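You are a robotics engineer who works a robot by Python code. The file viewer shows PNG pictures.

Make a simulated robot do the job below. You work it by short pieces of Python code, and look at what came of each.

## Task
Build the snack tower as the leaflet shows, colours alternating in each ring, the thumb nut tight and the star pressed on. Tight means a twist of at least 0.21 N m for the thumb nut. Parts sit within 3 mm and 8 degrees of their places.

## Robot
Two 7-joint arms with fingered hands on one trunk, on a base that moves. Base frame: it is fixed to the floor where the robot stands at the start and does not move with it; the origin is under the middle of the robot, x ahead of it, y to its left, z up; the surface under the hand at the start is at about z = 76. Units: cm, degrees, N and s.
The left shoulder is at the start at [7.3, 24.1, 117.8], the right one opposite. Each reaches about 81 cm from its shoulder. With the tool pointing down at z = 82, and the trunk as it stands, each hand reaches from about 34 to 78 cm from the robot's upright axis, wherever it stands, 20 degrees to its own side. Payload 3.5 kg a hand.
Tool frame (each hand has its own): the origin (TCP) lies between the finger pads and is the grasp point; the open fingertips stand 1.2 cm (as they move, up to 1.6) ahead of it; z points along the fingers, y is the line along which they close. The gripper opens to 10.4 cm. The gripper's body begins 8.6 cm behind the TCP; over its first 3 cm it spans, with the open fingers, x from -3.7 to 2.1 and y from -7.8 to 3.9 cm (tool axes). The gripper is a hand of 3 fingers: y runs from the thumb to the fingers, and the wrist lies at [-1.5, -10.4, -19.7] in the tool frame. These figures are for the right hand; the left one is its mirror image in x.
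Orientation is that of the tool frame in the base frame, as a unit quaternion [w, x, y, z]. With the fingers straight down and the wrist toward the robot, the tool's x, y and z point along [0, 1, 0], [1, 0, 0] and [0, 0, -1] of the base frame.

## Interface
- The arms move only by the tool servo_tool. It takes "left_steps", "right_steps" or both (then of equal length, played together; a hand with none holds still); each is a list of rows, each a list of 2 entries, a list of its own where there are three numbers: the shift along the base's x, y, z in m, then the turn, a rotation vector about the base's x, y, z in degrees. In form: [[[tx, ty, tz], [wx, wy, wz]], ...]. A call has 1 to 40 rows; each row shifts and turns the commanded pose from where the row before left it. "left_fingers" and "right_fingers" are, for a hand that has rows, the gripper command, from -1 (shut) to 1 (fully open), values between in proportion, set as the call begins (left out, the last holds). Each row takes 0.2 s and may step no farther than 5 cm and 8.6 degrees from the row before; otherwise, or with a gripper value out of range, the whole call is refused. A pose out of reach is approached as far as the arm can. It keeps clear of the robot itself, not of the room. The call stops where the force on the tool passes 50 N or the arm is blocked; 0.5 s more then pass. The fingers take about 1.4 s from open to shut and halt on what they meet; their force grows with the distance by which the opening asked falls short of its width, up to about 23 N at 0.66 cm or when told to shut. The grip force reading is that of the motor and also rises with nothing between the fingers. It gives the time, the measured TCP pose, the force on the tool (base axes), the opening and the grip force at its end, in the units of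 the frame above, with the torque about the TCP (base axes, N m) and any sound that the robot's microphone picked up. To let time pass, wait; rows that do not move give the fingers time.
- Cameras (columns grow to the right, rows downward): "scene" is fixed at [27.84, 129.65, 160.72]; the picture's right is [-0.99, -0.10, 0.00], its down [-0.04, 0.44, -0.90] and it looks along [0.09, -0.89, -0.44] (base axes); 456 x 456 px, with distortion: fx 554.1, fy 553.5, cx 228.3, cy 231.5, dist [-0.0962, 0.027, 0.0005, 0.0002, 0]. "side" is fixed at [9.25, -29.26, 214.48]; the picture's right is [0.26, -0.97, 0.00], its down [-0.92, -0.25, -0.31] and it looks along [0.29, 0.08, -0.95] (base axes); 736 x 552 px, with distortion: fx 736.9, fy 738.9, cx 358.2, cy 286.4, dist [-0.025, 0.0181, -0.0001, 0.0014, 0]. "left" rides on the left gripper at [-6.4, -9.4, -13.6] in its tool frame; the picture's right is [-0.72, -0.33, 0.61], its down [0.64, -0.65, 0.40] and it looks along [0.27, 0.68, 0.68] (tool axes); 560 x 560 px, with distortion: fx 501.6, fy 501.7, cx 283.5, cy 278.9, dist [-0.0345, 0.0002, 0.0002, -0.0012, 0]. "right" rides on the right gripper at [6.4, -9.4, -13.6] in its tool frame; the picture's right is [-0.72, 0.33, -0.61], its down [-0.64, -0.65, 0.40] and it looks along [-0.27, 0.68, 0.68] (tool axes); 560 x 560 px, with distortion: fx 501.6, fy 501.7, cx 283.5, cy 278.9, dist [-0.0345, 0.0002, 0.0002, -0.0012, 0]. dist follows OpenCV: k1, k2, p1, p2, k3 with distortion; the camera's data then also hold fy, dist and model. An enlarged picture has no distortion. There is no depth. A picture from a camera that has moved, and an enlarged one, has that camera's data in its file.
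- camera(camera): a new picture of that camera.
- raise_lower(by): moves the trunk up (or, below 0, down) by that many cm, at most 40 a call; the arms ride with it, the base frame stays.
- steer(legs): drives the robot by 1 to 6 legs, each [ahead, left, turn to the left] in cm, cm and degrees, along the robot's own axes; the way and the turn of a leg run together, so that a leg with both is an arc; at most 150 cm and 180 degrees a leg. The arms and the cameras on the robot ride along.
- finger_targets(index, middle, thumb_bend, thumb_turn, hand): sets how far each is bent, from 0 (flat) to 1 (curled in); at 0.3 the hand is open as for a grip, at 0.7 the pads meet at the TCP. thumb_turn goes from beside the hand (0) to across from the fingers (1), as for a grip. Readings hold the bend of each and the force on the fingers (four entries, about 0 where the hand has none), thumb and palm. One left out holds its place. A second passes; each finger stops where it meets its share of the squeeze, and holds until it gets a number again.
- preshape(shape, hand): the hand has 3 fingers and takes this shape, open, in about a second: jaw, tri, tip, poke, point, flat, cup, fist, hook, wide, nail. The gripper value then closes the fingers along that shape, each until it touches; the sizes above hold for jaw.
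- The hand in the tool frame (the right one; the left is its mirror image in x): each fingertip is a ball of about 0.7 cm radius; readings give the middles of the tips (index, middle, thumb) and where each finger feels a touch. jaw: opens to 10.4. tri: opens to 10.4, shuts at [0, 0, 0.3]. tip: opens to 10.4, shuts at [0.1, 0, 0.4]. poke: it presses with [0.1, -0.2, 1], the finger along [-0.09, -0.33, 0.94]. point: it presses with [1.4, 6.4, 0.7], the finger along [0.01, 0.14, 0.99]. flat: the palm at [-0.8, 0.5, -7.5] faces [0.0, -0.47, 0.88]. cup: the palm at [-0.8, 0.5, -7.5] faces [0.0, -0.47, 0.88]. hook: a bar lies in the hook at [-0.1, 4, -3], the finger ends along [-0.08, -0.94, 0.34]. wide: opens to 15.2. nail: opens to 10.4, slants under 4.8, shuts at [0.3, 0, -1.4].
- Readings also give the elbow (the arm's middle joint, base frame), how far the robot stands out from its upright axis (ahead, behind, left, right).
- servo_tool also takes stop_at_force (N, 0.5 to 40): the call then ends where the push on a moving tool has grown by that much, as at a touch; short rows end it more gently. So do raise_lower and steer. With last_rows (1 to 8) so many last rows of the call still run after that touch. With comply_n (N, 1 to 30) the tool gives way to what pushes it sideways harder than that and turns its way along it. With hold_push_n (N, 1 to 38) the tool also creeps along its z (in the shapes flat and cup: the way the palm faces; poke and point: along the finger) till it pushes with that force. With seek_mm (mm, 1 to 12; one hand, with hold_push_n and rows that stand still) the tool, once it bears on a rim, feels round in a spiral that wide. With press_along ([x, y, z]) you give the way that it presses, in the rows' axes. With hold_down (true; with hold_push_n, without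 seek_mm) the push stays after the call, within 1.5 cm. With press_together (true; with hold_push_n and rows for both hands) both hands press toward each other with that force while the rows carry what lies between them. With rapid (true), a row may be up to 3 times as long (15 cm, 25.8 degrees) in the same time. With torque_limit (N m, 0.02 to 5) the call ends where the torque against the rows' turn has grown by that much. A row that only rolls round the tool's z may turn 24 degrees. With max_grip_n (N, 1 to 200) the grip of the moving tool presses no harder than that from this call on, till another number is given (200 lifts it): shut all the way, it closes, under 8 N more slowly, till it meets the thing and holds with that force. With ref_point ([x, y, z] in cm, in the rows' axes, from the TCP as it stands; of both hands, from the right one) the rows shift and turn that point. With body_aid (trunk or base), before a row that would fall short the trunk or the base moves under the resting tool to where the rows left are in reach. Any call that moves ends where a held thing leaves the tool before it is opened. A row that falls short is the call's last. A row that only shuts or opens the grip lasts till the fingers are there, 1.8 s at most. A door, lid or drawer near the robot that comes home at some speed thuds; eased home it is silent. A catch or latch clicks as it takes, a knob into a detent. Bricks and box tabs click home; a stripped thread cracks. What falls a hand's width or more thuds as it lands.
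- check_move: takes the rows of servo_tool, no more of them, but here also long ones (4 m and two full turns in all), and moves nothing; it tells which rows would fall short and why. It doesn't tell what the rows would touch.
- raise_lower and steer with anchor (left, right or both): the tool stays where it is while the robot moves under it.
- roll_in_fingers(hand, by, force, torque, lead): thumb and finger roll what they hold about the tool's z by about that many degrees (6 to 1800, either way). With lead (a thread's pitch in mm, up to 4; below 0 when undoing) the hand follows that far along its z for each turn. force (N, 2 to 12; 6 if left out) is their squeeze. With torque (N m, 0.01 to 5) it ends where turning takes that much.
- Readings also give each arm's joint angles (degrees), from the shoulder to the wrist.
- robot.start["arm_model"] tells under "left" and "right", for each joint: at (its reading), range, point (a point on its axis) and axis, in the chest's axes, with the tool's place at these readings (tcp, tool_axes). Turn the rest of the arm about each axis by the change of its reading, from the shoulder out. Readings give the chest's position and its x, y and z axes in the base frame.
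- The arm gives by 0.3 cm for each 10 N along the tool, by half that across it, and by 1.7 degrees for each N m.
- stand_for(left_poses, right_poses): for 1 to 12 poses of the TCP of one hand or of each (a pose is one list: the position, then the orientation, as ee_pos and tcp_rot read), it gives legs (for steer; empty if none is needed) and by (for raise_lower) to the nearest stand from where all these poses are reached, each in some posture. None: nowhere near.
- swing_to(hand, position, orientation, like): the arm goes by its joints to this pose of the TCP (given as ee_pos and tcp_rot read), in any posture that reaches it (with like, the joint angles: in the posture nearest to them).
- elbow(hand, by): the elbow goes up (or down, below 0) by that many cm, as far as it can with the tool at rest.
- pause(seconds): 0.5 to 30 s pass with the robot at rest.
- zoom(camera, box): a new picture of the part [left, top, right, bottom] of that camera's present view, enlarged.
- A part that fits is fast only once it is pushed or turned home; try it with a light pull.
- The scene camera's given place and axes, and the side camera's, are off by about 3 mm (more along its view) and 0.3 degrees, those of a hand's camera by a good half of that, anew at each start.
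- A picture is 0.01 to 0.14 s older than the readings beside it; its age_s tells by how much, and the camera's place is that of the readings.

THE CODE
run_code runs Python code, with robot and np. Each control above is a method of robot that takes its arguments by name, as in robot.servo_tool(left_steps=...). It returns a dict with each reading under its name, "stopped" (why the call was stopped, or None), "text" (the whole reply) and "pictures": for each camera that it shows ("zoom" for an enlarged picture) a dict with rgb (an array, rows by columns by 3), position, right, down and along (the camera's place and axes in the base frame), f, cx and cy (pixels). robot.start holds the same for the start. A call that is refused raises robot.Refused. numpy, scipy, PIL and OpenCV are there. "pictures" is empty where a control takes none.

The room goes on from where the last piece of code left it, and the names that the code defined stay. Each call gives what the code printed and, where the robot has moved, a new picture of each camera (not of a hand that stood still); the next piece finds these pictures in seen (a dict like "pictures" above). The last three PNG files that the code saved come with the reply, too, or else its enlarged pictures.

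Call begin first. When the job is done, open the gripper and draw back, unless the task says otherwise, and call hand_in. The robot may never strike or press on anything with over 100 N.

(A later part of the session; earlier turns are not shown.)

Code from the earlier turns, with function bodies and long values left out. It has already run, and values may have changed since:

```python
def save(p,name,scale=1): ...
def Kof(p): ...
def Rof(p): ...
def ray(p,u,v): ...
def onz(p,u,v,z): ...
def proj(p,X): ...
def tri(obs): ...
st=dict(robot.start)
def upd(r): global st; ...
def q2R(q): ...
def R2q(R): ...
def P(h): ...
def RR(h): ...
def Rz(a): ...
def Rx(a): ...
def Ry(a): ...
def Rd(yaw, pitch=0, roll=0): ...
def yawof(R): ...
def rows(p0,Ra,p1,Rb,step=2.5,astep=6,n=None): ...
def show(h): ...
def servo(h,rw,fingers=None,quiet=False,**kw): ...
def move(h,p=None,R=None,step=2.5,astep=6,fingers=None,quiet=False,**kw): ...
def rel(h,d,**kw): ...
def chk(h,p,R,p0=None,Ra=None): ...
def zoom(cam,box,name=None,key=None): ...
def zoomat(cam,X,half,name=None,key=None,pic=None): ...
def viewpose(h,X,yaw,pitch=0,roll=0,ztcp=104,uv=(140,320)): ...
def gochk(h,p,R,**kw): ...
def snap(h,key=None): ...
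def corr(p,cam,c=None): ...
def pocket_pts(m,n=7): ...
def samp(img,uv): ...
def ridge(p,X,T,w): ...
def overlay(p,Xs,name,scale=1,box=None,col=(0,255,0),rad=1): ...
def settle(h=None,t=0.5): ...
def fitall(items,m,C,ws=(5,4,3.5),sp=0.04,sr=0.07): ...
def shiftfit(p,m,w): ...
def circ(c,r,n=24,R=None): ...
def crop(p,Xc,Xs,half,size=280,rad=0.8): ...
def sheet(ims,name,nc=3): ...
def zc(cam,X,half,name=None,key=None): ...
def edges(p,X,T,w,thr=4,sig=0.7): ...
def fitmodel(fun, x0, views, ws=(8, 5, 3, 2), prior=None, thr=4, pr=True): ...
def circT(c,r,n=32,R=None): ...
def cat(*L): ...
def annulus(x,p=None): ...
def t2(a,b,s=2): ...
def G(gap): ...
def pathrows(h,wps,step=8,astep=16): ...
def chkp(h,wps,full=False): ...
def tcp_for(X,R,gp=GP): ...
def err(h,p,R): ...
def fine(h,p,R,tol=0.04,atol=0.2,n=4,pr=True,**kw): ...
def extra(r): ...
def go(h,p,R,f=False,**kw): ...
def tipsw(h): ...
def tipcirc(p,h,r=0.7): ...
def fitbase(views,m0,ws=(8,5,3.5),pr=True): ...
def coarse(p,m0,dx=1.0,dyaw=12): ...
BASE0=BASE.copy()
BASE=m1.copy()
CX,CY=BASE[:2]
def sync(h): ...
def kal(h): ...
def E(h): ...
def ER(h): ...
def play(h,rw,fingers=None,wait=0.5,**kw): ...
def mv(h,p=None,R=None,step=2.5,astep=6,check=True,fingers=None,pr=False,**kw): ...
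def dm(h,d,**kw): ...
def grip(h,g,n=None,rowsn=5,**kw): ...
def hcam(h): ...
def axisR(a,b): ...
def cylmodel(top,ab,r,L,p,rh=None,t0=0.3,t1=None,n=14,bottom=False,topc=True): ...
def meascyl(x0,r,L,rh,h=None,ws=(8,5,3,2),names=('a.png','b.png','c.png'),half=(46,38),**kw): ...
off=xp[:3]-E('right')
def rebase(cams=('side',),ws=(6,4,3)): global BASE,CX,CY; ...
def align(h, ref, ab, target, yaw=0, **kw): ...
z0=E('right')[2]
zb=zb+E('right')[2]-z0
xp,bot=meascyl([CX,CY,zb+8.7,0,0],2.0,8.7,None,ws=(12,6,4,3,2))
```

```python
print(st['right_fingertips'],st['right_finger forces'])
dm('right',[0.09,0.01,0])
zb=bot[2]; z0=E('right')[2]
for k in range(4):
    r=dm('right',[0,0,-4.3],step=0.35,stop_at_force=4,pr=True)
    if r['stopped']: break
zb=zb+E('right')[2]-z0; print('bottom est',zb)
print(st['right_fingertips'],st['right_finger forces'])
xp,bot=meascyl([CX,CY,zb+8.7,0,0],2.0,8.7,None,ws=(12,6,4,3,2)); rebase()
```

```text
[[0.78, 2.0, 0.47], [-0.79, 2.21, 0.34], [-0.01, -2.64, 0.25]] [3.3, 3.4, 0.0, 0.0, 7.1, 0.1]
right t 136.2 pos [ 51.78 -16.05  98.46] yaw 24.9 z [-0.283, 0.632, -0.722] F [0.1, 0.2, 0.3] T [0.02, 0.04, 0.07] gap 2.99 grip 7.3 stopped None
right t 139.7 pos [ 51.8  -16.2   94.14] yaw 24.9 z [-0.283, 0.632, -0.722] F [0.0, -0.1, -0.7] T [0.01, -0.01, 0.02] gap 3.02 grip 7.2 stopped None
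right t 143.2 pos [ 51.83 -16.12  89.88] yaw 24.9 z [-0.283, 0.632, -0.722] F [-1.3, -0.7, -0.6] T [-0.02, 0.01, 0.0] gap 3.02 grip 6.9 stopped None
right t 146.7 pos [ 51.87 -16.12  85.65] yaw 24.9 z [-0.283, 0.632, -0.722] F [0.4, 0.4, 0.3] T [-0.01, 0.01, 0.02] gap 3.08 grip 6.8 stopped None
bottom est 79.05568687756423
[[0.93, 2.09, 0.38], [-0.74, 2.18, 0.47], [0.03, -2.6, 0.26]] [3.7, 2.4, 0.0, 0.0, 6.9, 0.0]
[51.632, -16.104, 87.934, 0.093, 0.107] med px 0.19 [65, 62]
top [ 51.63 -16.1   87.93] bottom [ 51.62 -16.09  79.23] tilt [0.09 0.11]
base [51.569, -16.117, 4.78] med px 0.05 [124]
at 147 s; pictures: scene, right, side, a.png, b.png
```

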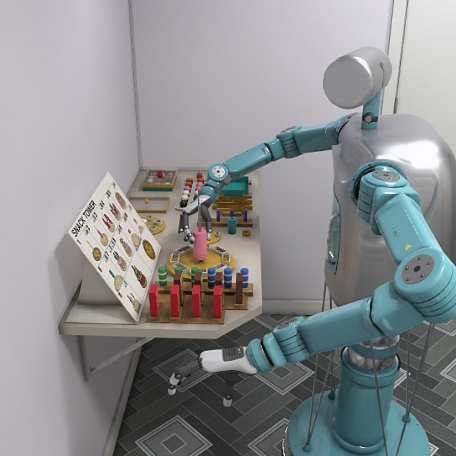

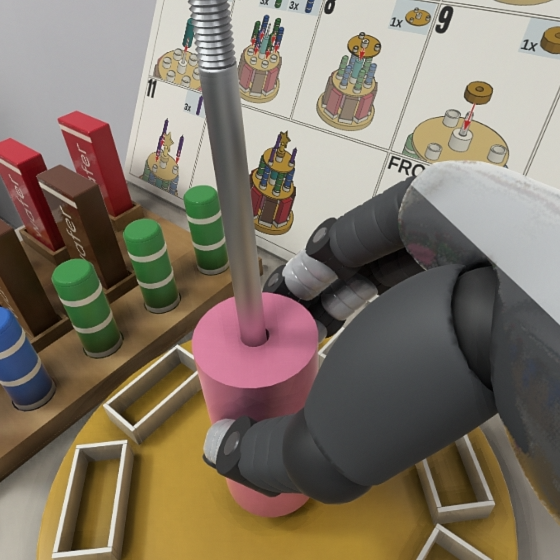

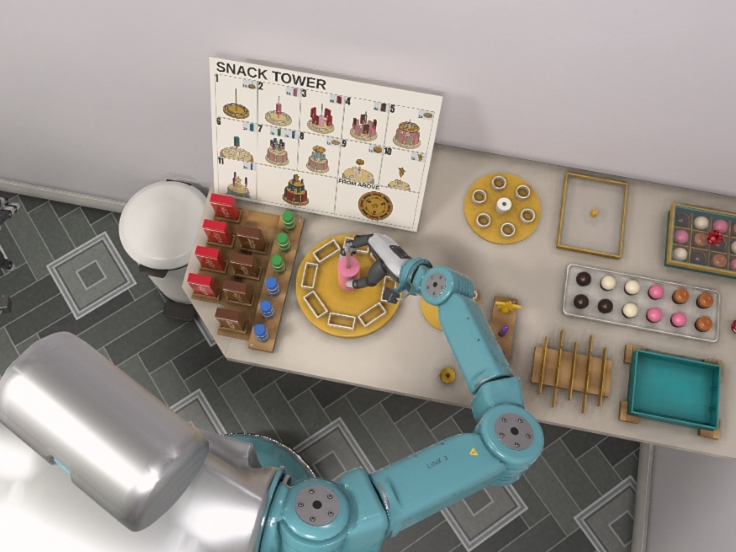

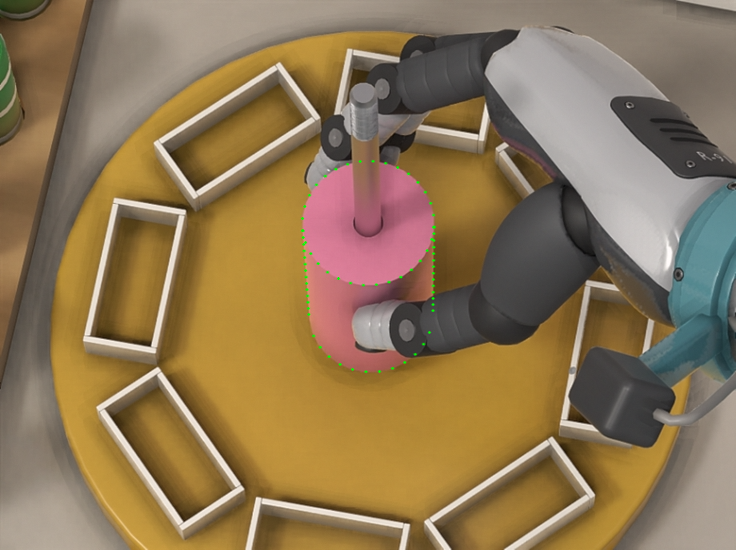

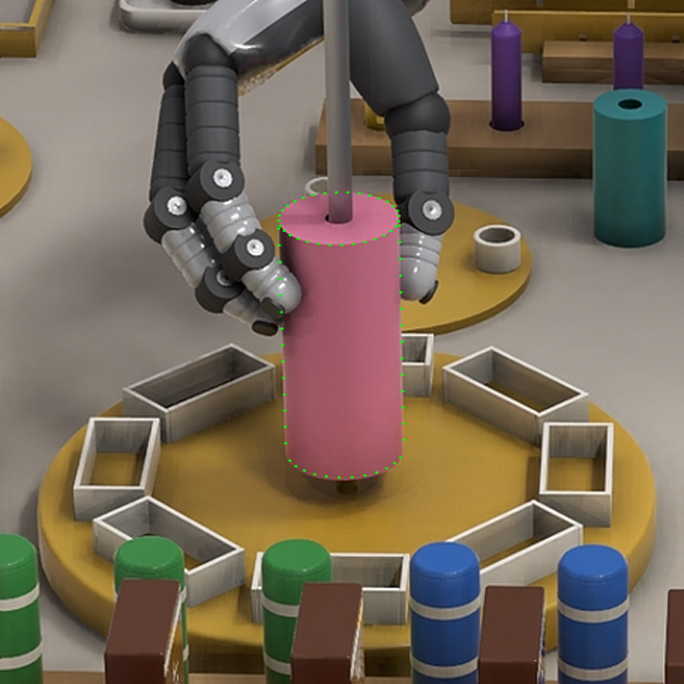

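```python
r=dm('right',[0,0,-1.9],step=0.12,stop_at_force=3,pr=True)
xp,bot=meascyl([CX,CY,86.3,0,0],2.0,8.7,None,ws=(6,4,3,2),names=None)
grip('right',-1,14,4)
dm('right',[0,0,0.05])
r=dm('right',[-0.58,-0.16,0],step=0.1,stop_at_force=12,pr=True)
settle('right',1.0); print(st['right_fingertips'])
BASE[:2]=onz(corr(robot.camera(camera='side')['pictures']['side'],'side'),349.5,285,77.6)[:2]*0+BASE[:2]
a=zc('side',[CX,CY,78.5],60,'a.png'); m0=coarse(a,BASE,.6,3); m1=fitbase([a],m0); print(m1[[0,1,3]]-BASE[[0,1,3]])
```

```text
> stopped in row 15 (right hand): the force on the tool changed by as much as was asked; the commanded pose now lies on the row's line, as far along as the tool got
  STOP: stopped in row 15 (right hand): the force on the tool changed by as much as was asked; the commanded pose now lies on the row's line, as far along as the tool got F [-0.6, 0.1, 0.8]
right t 150.8 pos [ 51.91 -16.09  84.29] yaw 25.0 z [-0.282, 0.631, -0.723] F [-0.4, 0.7, 0.5] T [0.0, -0.04, 0.0] gap 3.17 grip 7.6 stopped stopped in row 15 (right hand): the force on the tool changed by as much as was asked; the commanded pose now lies on the row's line, as far along as the tool got
[51.635, -16.115, 86.483, 0.001, -0.0] med px 0.19 [63, 64]
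top [ 51.63 -16.12  86.48] bottom [ 51.63 -16.12  77.78] tilt [ 0. -0.]
gap 3.16 grip 14.0 ff [7.4, 6.2, 0.0, 0.0, 14.2, 0.0] tips [[0.93, 2.09, 0.38], [-0.81, 2.19, 0.34], [0.1, -2.66, 0.34]] F [-0.3, 0.0, 0.1]
right t 155.3 pos [ 51.46 -16.25  84.24] yaw 24.8 z [-0.277, 0.634, -0.722] F [5.6, 1.4, 0.6] T [-0.01, -0.03, 0.02] gap 3.19 grip 13.9 stopped None
right t 156.3 pos [ 51.46 -16.25  84.24] yaw 24.7 z [-0.278, 0.636, -0.72] F [6.6, 1.6, 0.8] T [0.0, -0.04, 0.02] gap 3.19 grip 14.3 stopped None
[[0.84, 2.28, 0.41], [-0.9, 2.29, 0.36], [-0.03, -2.44, 0.29]]
base [51.531, -16.128, 4.792] med px 0.05 [117]
[-0.04 -0.01  0.01]
at 156 s; pictures: scene, right, side, a.png
```

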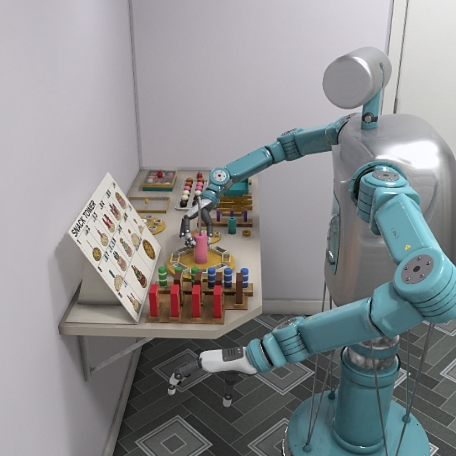

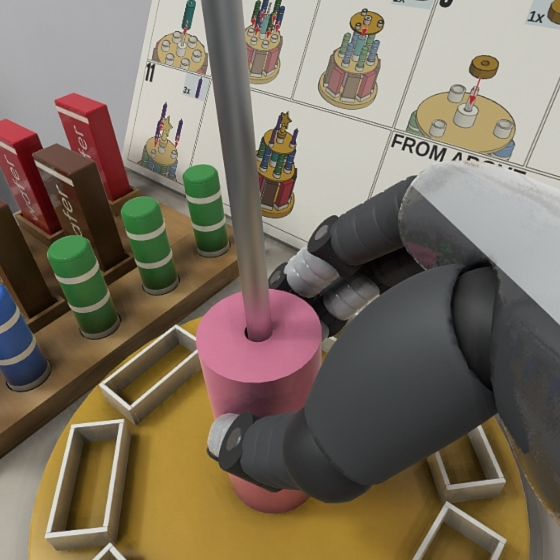

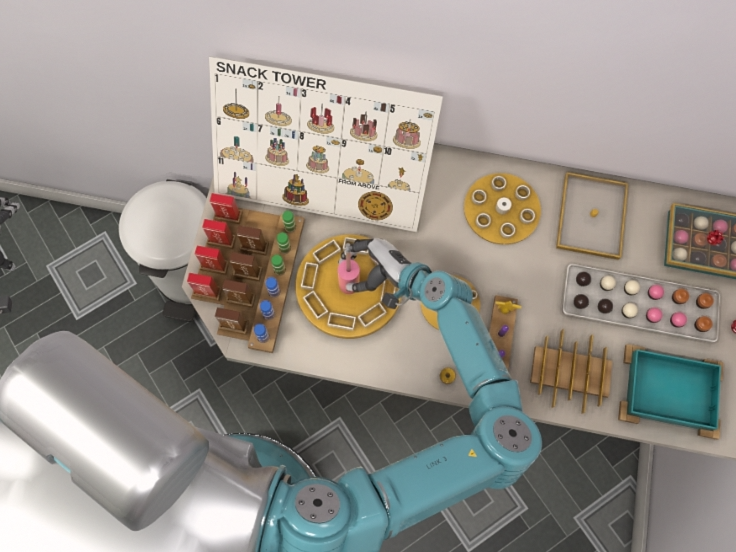

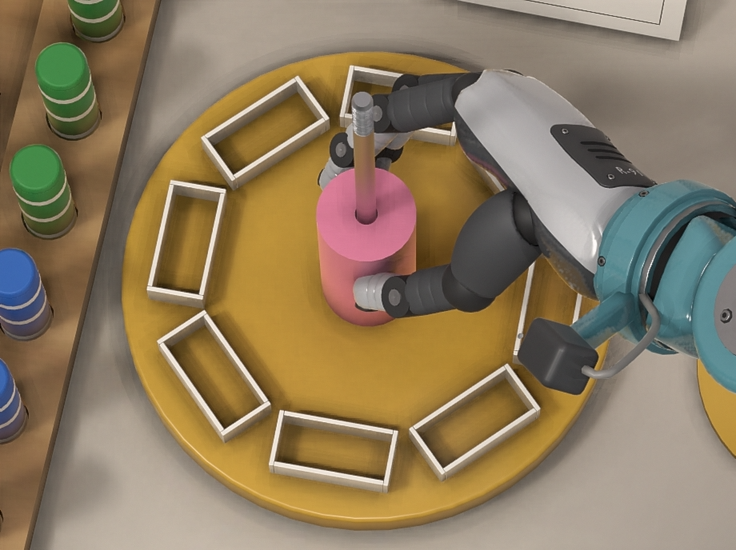

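```python
BASE=m1.copy()
r=dm('right',[-2.15,-0.6,0],step=0.12,stop_at_force=8,pr=True)
dm('right',[0.4,0.11,0],step=0.1,pr=True)
m0=BASE.copy(); m0[:2]+=[-2.15,-.6]
a=zc('side',[m0[0],m0[1],78.5],60,'a.png'); m0=coarse(a,m0,.7,6); BASE=fitbase([a],m0); CX,CY=BASE[:2]; print(BASE[[0,1,3]]-BASE0[[0,1,3]])
```

```text
right t 161.0 pos [ 49.47 -16.81  84.37] yaw 24.8 z [-0.279, 0.634, -0.721] F [6.1, 2.8, 0.9] T [0.0, -0.01, 0.01] gap 3.15 grip 13.8 stopped None
right t 162.8 pos [ 49.68 -16.65  84.25] yaw 25.0 z [-0.282, 0.631, -0.723] F [1.5, -0.5, -0.4] T [-0.01, -0.05, -0.01] gap 3.16 grip 13.9 stopped None
base [49.573, -16.72, 4.814] med px 0.05 [117]
[2.88 0.75 0.86]
at 163 s; pictures: scene, right, side, a.png
```

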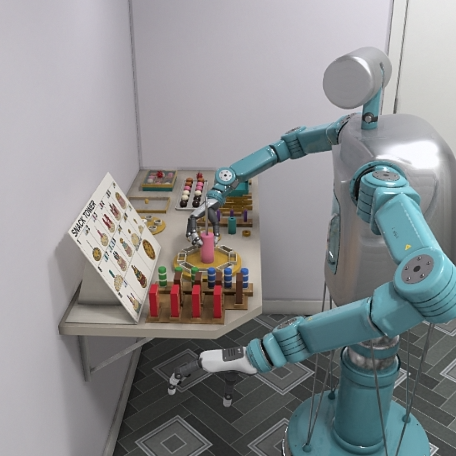

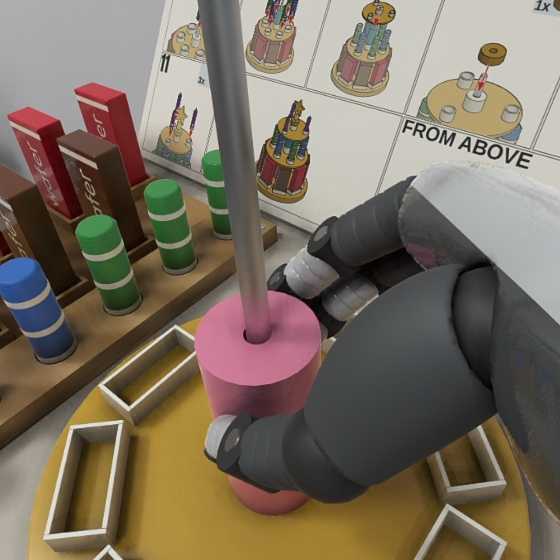

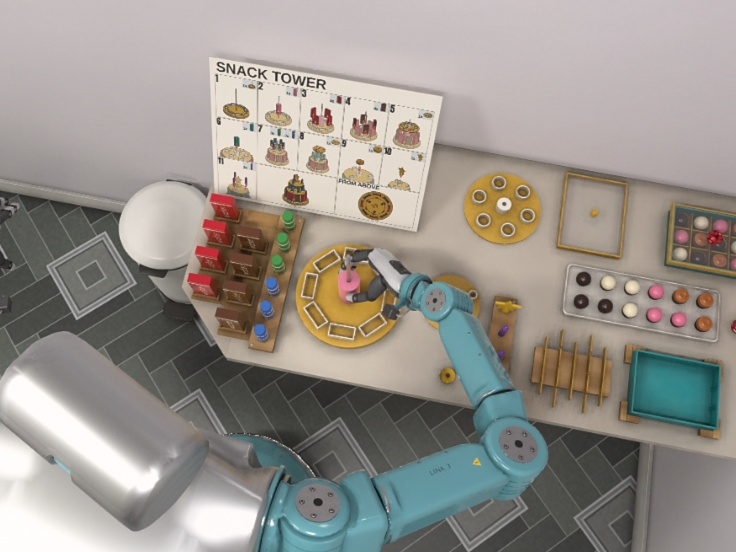

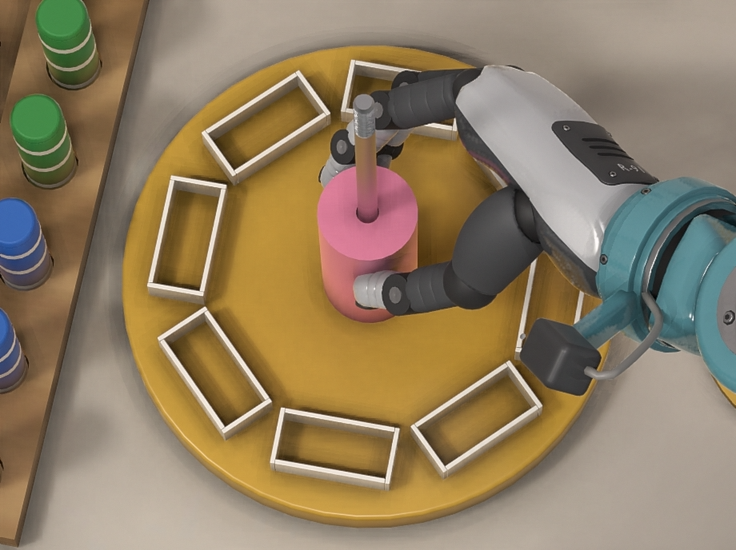

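```python
grip('right',G(6.2),None,6)
mv('right',E('right')-9*ER('right')[:,2],step=1.5)
mv('right',[48,-42,102],Rd(20,0,20))
rebase(('side','scene'))
xp,bot=meascyl([CX,CY,86.4,0,0],2.0,8.7,None,ws=(6,4,3,2),names=None)
sr=zc('side',[48.5,5,81],82,'a.png','s_rack'); cr=zc('scene',[48,6,81],56,None,'c_rack'); save(cr,'b.png',2)
```

```text
gap 6.02 grip 0.1 ff [0.0, 0.0, 0.0, 0.0, 0.0, 0.0] tips [[0.86, 3.84, 0.33], [-0.94, 3.9, 0.37], [0.06, -3.89, 0.3]] F [-0.8, -0.5, -0.3]
base [49.57, -16.72, 4.823] med px 0.05 [159, 130]
[49.502, -16.721, 86.487, -0.0, 0.052] med px 0.19 [66, 70]
top [ 49.5  -16.72  86.49] bottom [ 49.49 -16.72  77.79] tilt [-0.    0.05]
at 171 s; pictures: scene, right, side, a.png, b.png
```

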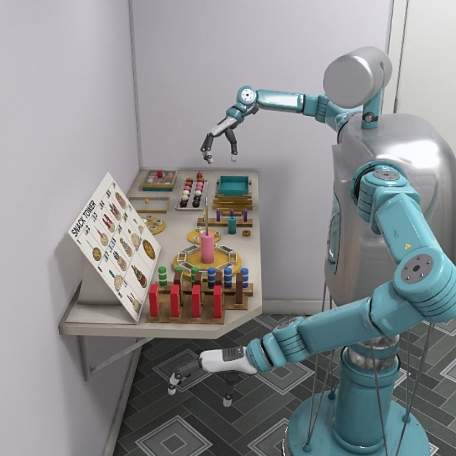

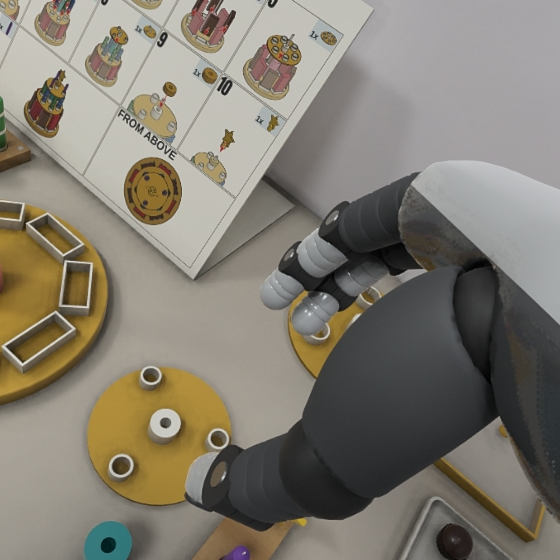

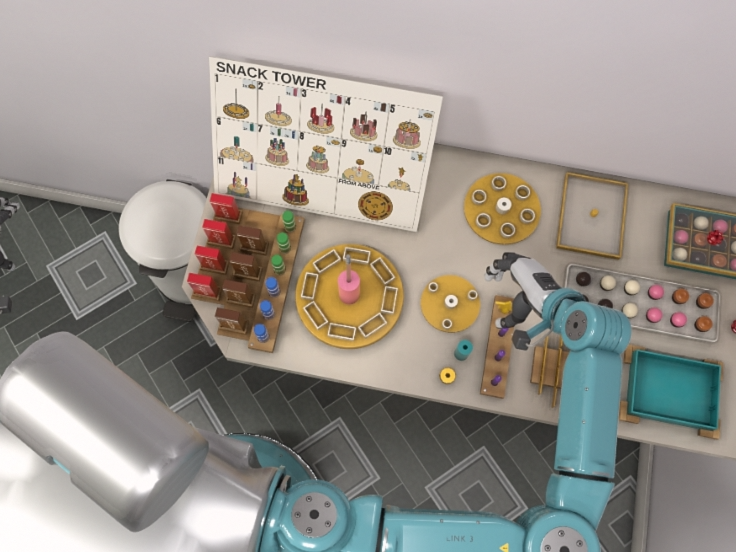

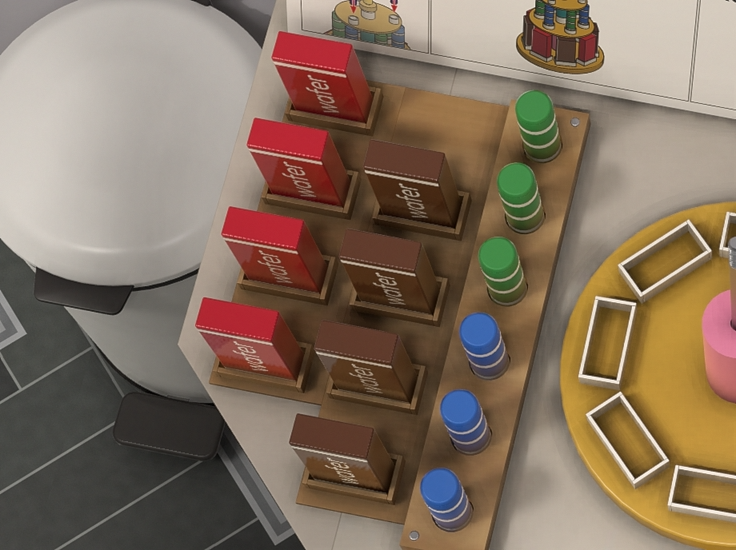

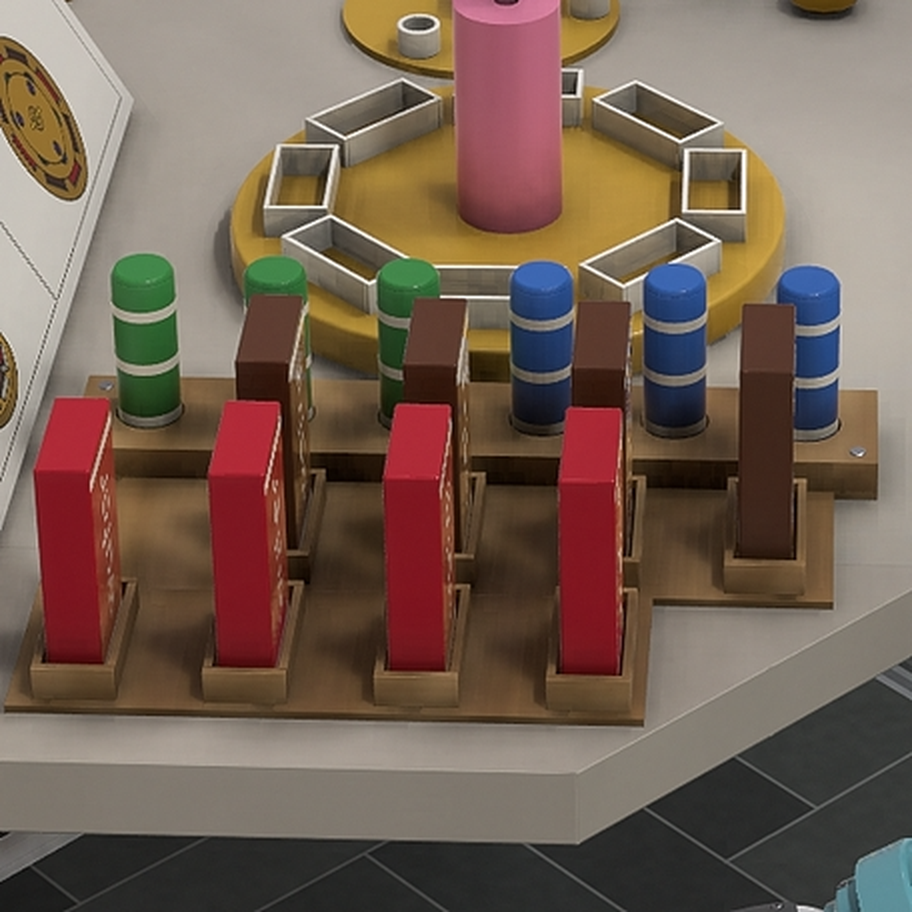

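```python
def t2(a,b,s=2): 
    X,e=tri([(sr,*a),(cr,(b[0]+.5)/s-.5,(b[1]+.5)/s-.5)]); return X,round(e[0],3)
for a,b in [((204,298),(565,477)),((279,310),(565,408)),((272,340),(621,409)),((196,328),(617,478))]: print(t2(a,b))
def boxR(x): return axisR(x[4],x[5])@Rz(x[3])
def boxmodel(x,p,dims,tmax=None,tmin=0.3,bottom=False,topedges=True):
    # x: top centre, yaw of thickness axis, tilt a,b
    t,w,L=dims; R=boxR(x); c=np.array(x[:3]); ex,ey,ez=R.T; parts=[]
    tmax=L-0.3 if tmax is None else tmax
    cam=np.array(p['position'])
    vis={}
    for s in(-1,1):
        vis['x',s]=(cam-(c+s*t/2*ex))@ex*s>0; vis['y',s]=(cam-(c+s*w/2*ey))@ey*s>0
    for lev in ([0] if topedges else [])+([L] if bottom else []):
      for s in(-1,1):
        if lev==0 or vis['x',s]:
            u=np.linspace(-.4,.4,9)[:,None]; parts.append((c-lev*ez+s*t/2*ex+u*w*ey,np.tile(ey,(9,1))))
        if lev==0 or vis['y',s]:
            u=np.linspace(-.3,.3,5)[:,None]; parts.append((c-lev*ez+s*w/2*ey+u*t*ex,np.tile(ex,(5,1))))
    for sx in(-1,1):
        for sy in(-1,1):
            if vis['x',sx] or vis['y',sy]:
                u=np.linspace(tmin,tmax,12)[:,None]; parts.append((c+sx*t/2*ex+sy*w/2*ey-u*ez,np.tile(ez,(12,1))))
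    return cat(*parts)
c4=np.mean([t2(a,b)[0] for a,b in [((204,298),(565,477)),((279,310),(565,408)),((272,340),(621,409)),((196,328),(617,478))]],0)
x=fitmodel(lambda x,p:boxmodel([*x[:4],0,0],p,(x[4],x[5],8),tmax=5),[*c4,4,1.7,4.3],[sr,cr],ws=(4,3,2,1.5))
overlay(cr,boxmodel([*x[:4],0,0],cr,(x[4],x[5],8),bottom=True)[0],'b.png',2)
overlay(sr,boxmodel([*x[:4],0,0],sr,(x[4],x[5],8),bottom=True)[0],'a.png',1.5)
```

```text
(array([43.66, 12.47, 84.65]), 0.039)
(array([44.16,  8.26, 84.53]), 0.002)
(array([42.39,  8.08, 84.51]), 0.016)
(array([41.97, 12.33, 84.61]), 0.035)
[43.058, 10.301, 84.412, 6.077, 1.905, 4.074] med px 0.19 [55, 51]
at 171 s; pictures: b.png, a.png
```

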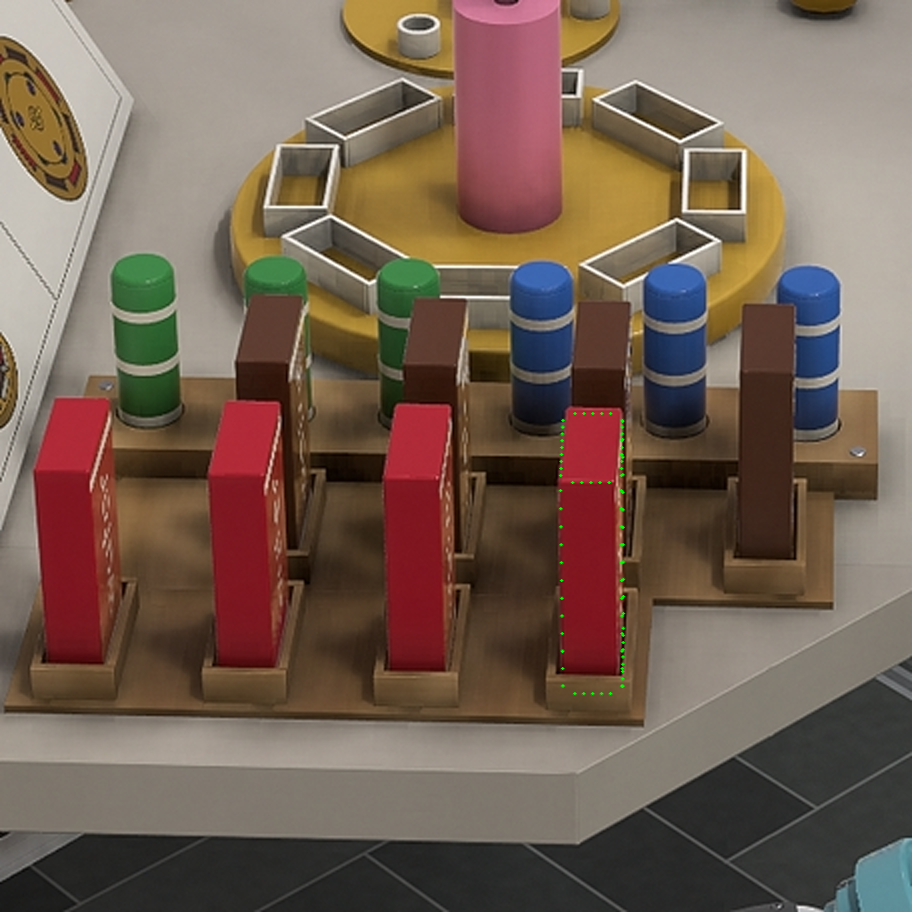

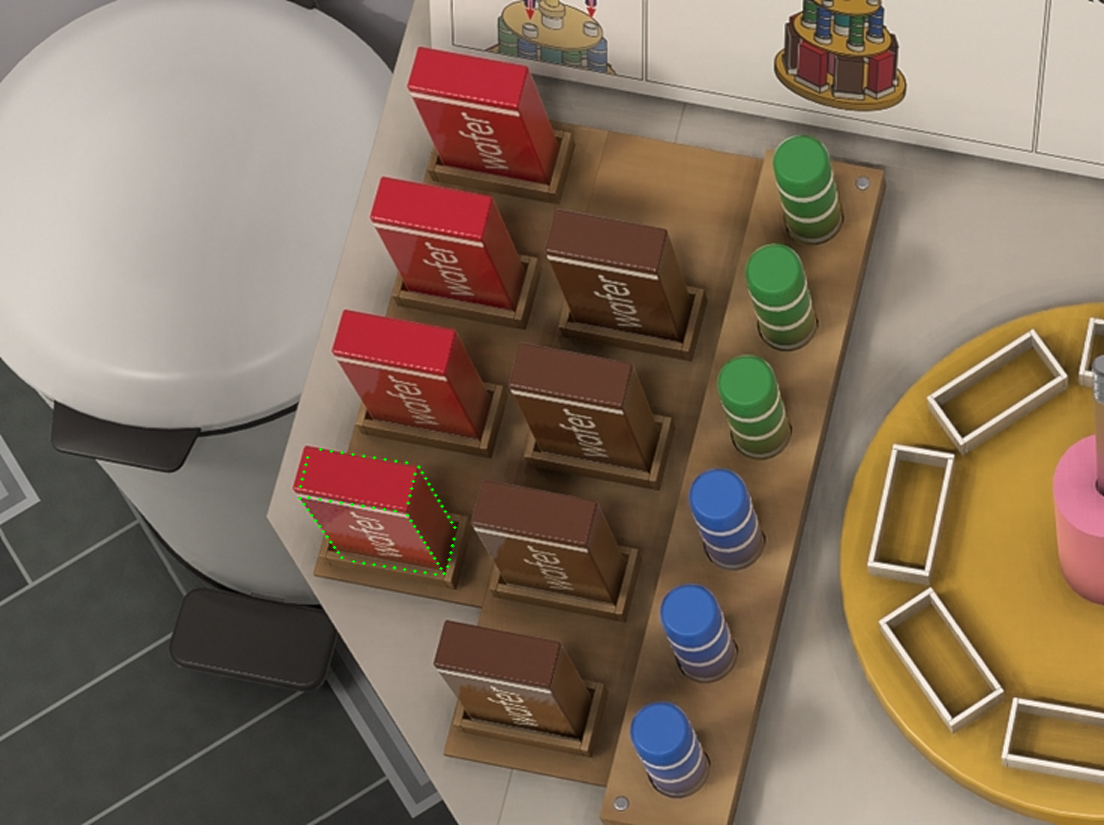

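```python
def boxsil(x,p,dims,tmax=None,tmin=0.3,bottom=False,top=True):
    t,w,L=dims; R=boxR(x); c=np.array(x[:3]); ex,ey,ez=R.T; parts=[]
    tmax=L-0.3 if tmax is None else tmax
    cam=np.array(p['position']); vis={}
    for s in(-1,1):
        vis['x',s]=(cam-(c+s*t/2*ex))@ex*s>0; vis['y',s]=(cam-(c+s*w/2*ey))@ey*s>0
    if hasattr(boxsil,'vis') and id(p) in boxsil.vis: vis=boxsil.vis[id(p)]
    else: boxsil.vis[id(p)]=vis
    for s in(-1,1):
        for lev,on in((0,top),(L,bottom)):
            if not on: continue
            if vis['x',s]==(lev>0):
                u=np.linspace(-.42,.42,12)[:,None]; parts.append((c-lev*ez+s*t/2*ex+u*w*ey,np.tile(ey,(12,1))))
            if vis['y',s]==(lev>0):
                u=np.linspace(-.33,.33,7)[:,None]; parts.append((c-lev*ez+s*w/2*ey+u*t*ex,np.tile(ex,(7,1))))
    for sx in(-1,1):
        for sy in(-1,1):
            if vis['x',sx]!=vis['y',sy]:
                u=np.linspace(tmin,tmax,14)[:,None]; parts.append((c+sx*t/2*ex+sy*w/2*ey-u*ez,np.tile(ez,(14,1))))
    return cat(*parts)
boxsil.vis={}
a=zc('side',[43,8,82],46); b=zc('scene',[43,8,81],38)
x=fitmodel(lambda x,p:boxsil([*x[:4],0,0],p,(x[4],x[5],8),tmax=5.5),[43.07,10.28,84.55,5,1.8,4.2],[a,b],ws=(4,3,2,1.5))
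overlay(b,boxsil([*x[:4],0,0],b,(x[4],x[5],8.3),bottom=True)[0],'b.png',2)
overlay(a,boxsil([*x[:4],0,0],a,(x[4],x[5],8.3),bottom=True)[0],'a.png',1.5)
```

```text
[43.079, 10.353, 84.564, 3.183, 1.739, 4.359] med px 0.29 [45, 45]
at 171 s; pictures: b.png, a.png
```

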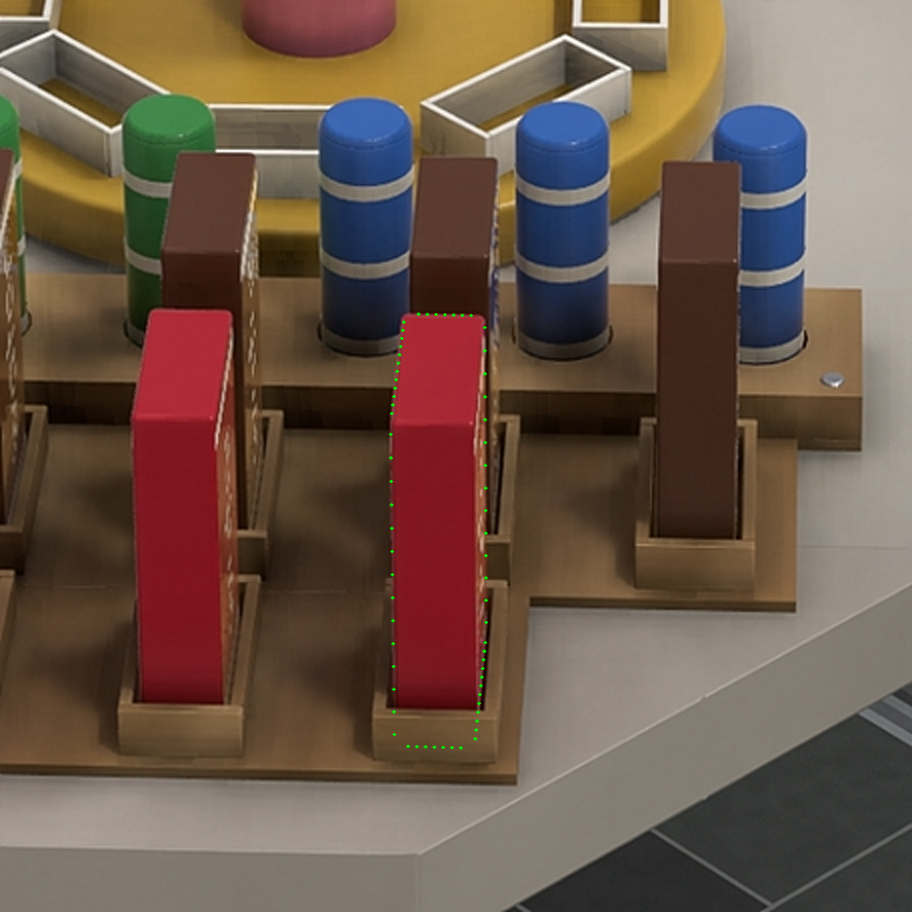

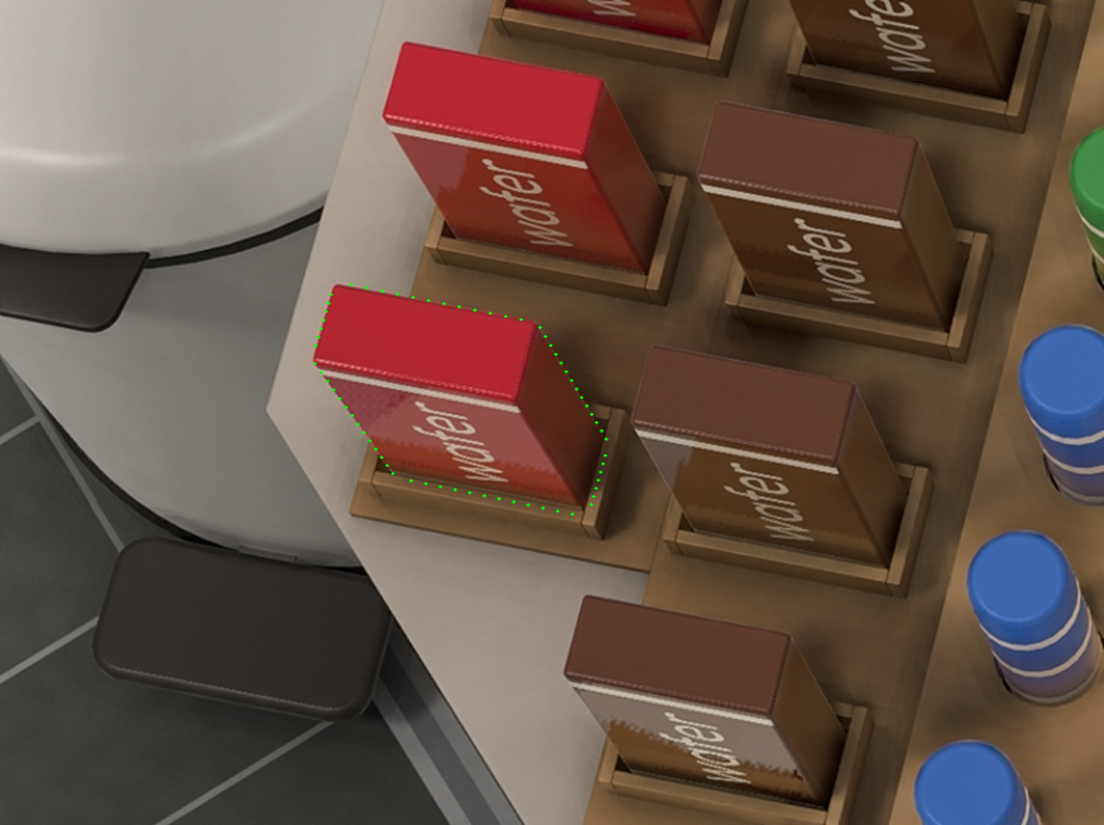

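```python
DIM=(1.75,4.36,8.4)
u=np.array([np.cos(np.radians(4)),np.sin(np.radians(4)),0])
BOX={}
cent={'r0':(237,319),'r1':(262,229),'r2':(288,140),'r3':(313,53),'b0':(333,434),'b1':(359,342),'b2':(384,251),'b3':(407,162)}
for k,(uu,vv) in cent.items():
    c=onz(sr,uu,vv,84.57); boxsil.vis={}
    a=zc('side',c-[0,0,3],46); b=zc('scene',c-[0,0,3],38)
    print(k,c,end=' ')
    BOX[k]=fitmodel(lambda x,p:boxsil([*x[:4],0,0],p,DIM,tmax=5.5 if k[0]=='r' else 3),[*c,4.0],[a,b],ws=(6,4,3,2),prior=[1,1,.05,3])
def pocket(k):
    a=BASE[3]+45*k; return np.array([CX+7.8*np.cos(np.radians(a)),CY+7.8*np.sin(np.radians(a)),79.0]),a
for k,pk in(('r0',4),('r1',6),('b0',5),('b1',7)):
    b=BOX[k]; R=Rd(4); pc,a=pocket(pk); R2=Rd(a-180)
    print(k,chkp('right',[([48,-30,109],Rd(10)),([b[0],b[1],100],R),([b[0],b[1],83.4],R),([b[0],b[1],96],R)]))
```

```text
r0 [43.04 10.33 84.57] [43.089, 10.361, 84.567, 3.002] med px 0.22 [46, 47]
r1 [48.44 10.71 84.57] [48.584, 10.73, 84.569, 3.221] med px 0.23 [45, 46]
r2 [53.94 11.03 84.57] [54.058, 11.111, 84.573, 3.755] med px 0.20 [47, 47]
r3 [59.43 11.37 84.57] [59.55, 11.497, 84.535, 3.862] med px 0.15 [47, 47]
b0 [38.15  3.11 84.57] [38.045, 3.178, 84.545, 3.21] med px 0.20 [45, 47]
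b1 [43.54  3.39 84.57] [43.556, 3.588, 84.544, 3.944] med px 0.17 [45, 36]
b2 [48.99  3.7  84.57] [49.047, 3.947, 84.553, 3.679] med px 0.47 [44, 38]
b3 [54.43  4.1  84.57] [54.532, 4.312, 84.536, 3.72] med px 0.26 [46, 37]
r0 (True, 'every row is in reach')
r1 (True, 'every row is in reach')
b0 (True, 'every row is in reach')
b1 (True, 'every row is in reach')
at 171 s; pictures: scene, side, 321_zoom.png, 322_zoom.png, 323_zoom.png
```

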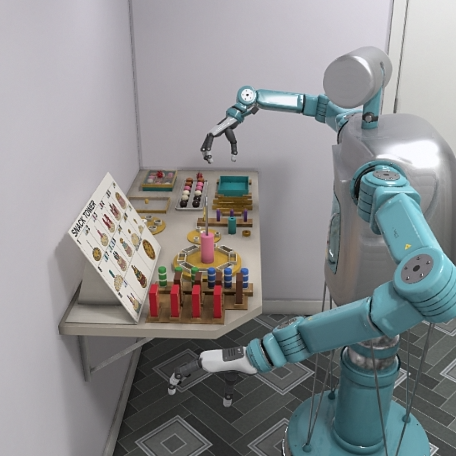

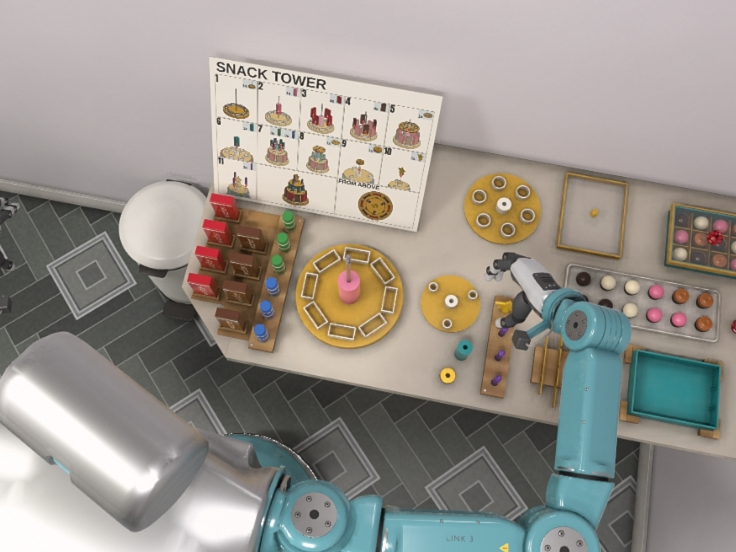

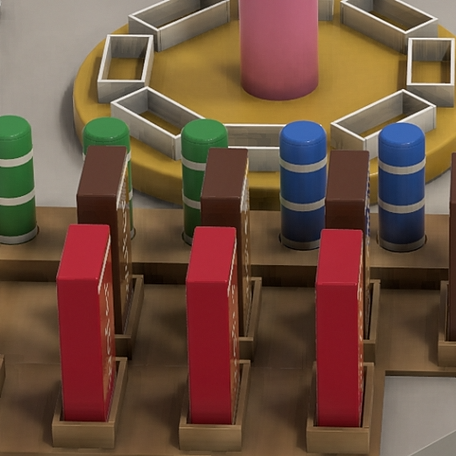

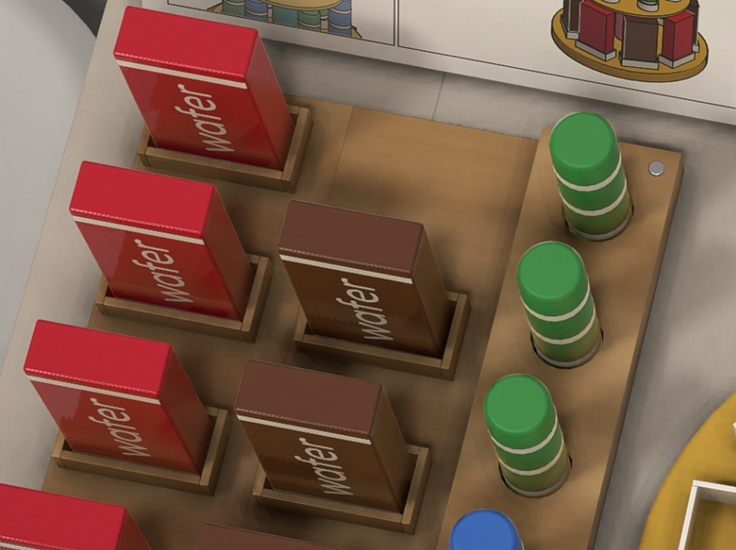

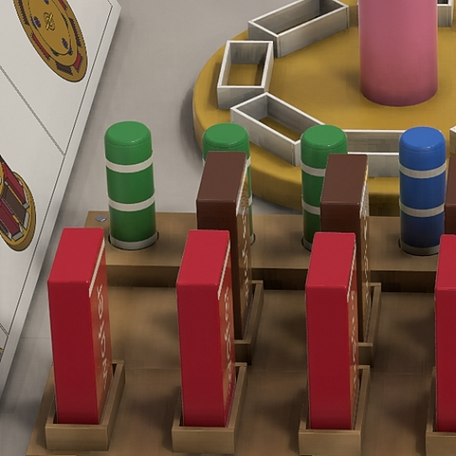

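```python
def segd(a,b,c,d):
    t=np.linspace(0,1,30)[:,None]; A=a+t*(b-a); B=c+t*(d-c); return np.linalg.norm(A[:,None]-B[None],axis=2).min()
def armclear(h):
    s=1 if h=='right' else -1
    w=P(h)+RR(h)@np.array([-1.5*s,-10.4,-19.7]); e=np.array(st[h+'_elbow']); 
    r0,r1=np.array([CX,CY,78.]),np.array([CX,CY,99.2])
    print(h,'wrist',w.round(0),'elbow',e.round(0),'forearm-rod %.1f'%segd(e,w,r0,r1),'J',st[h+'_joint angles'])
mv('right',[48,-30,108],Rd(10))
mv('right',[45,-4,105],Rd(4),fingers=G(3.4)); armclear('right')
b=BOX['r0']; mv('right',[b[0],b[1],96],Rd(3.9)); armclear('right')
mv('right',[b[0],b[1],87],Rd(3.9)); armclear('right')
hc=hcam('right'); boxsil.vis={}
x=fitmodel(lambda x,p:boxsil([*x[:4],0,0],p,DIM,tmax=6),b,[hc],ws=(5,3,2),prior=[1,1,.1,1]); print(x-b, 'tool',(x[:3]-P('right'))@RR('right'), st['right_fingertips'])
overlay(hc,np.concatenate([boxsil([*x[:4],0,0],hc,DIM)[0],tipcirc(hc,'right')]),'a.png',1.6,rad=.8)
```

```text
right wrist [ 34.  -6. 125.] elbow [ 36. -34. 119.] forearm-rod 26.8 J [101.1, 23.9, -76.7, 122.3, 61.5, -101.9, 87.2]
right wrist [ 33.   8. 116.] elbow [ 37. -20. 116.] forearm-rod 21.0 J [95.5, -3.1, -91.2, 101.9, 50.3, -96.3, 99.2]
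right wrist [ 33.   8. 107.] elbow [ 35. -20. 108.] forearm-rod 16.7 J [80.6, -3.2, -94.9, 97.5, 35.2, -93.7, 97.0]
[43.298, 10.424, 84.53, 3.48] med px 0.09 [33]
[ 0.21  0.06 -0.04  0.48] tool [-0.01  0.21  2.5 ] [[0.83, 2.38, 0.36], [-0.85, 2.42, 0.44], [0.0, -2.5, 0.27]]
at 180 s; pictures: scene, right, side, a.png
```

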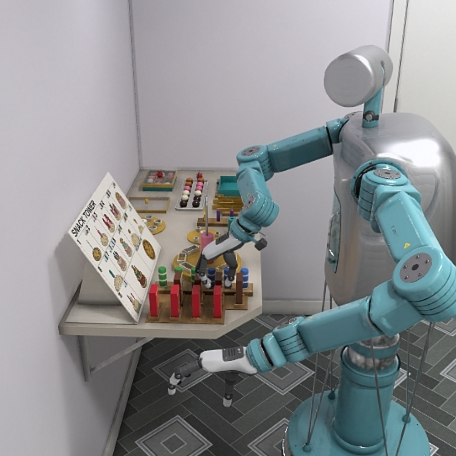

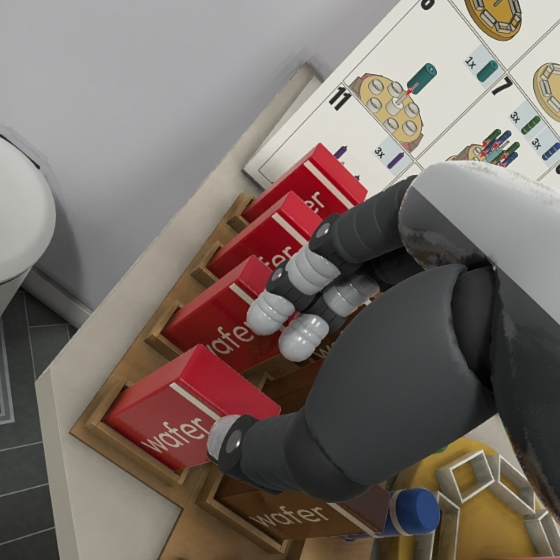

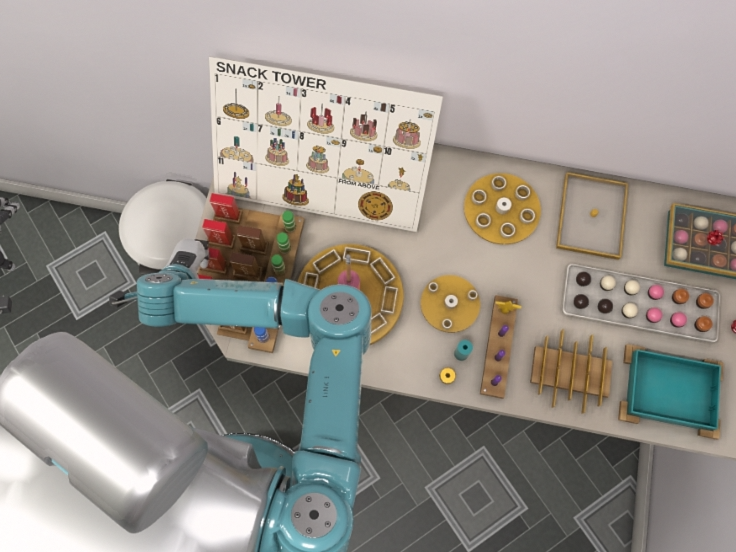

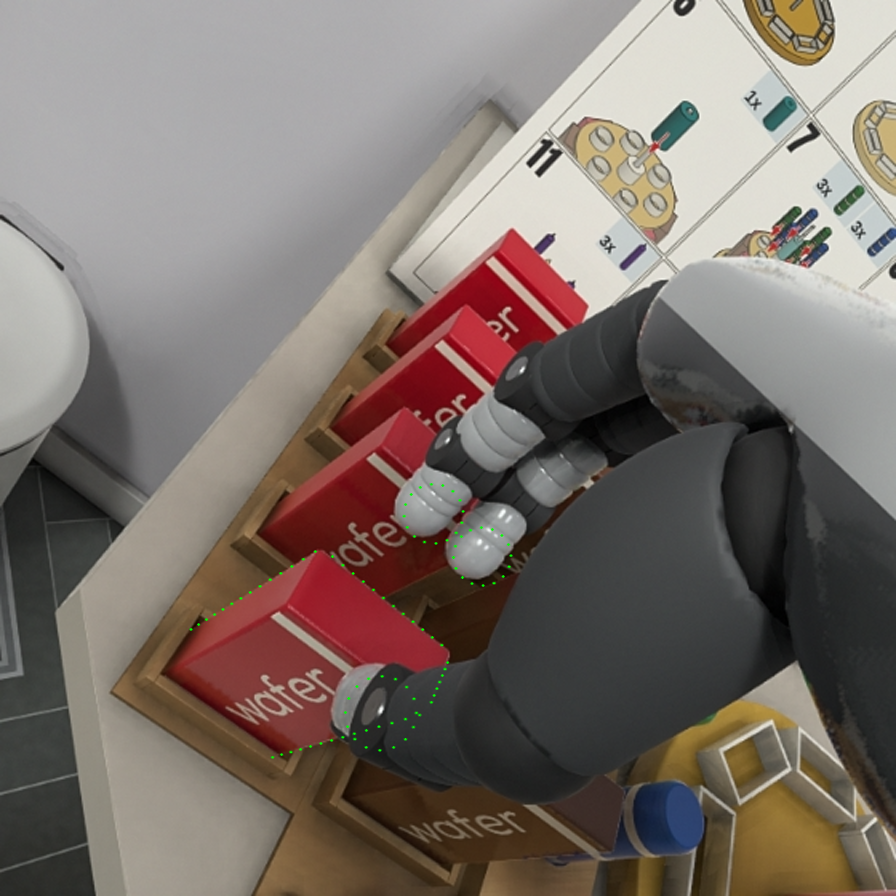

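```python
def tool_of(h,X): return (np.array(X)-P(h))@RR(h)
def relfix(h,Xreading):  # point measured with the hand camera -> same point in the filtered command frame
    return E(h)+ER(h)@tool_of(h,Xreading)
t=relfix('right',x[:3])
mv('right',t+[0,0,-1.3],Rd(3.9),step=0.6,stop_at_force=4)
hc=hcam('right'); boxsil.vis={}
x=fitmodel(lambda x,p:boxsil([*x[:4],0,0],p,DIM,tmax=6),x,[hc],ws=(5,3,2),prior=[1,1,.1,1]); print('tool',tool_of('right',x[:3]))
grip('right',-1,8,7)
dm('right',[0,0,2],step=0.4,stop_at_force=6,pr=True)
dm('right',[0,0,9],step=1.5,pr=True)
hc=hcam('right'); save(hc,'a.png',1.6)
a=zc('side',P('right')-[0,0,3],46,'b.png'); b=zc('scene',P('right')-[0,0,3],38,'c.png')
```

```text
[43.741, 10.069, 83.819, 3.992] med px 0.17 [25]
tool [-0.4   0.26 -0.52]
gap 1.3 grip 8.0 ff [3.4, 3.5, 0.0, 0.0, 7.0, 0.1] tips [[0.85, 1.27, 0.43], [-0.9, 1.22, 0.39], [0.01, -1.74, 0.3]] F [-0.4, -0.4, -0.1]
right t 187.2 pos [43.29 10.29 85.2 ] yaw 3.8 z [-0.003, -0.0, -1.0] F [-0.5, 0.3, -0.4] T [0.0, 0.03, 0.02] gap 1.25 grip 8.0 stopped None
right t 189.4 pos [43.49 10.42 94.3 ] yaw 3.8 z [-0.003, -0.0, -1.0] F [-0.8, 0.5, -0.7] T [-0.02, -0.04, 0.02] gap 1.25 grip 8.2 stopped None
at 189 s; pictures: scene, right, side, a.png, b.png, c.png
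```

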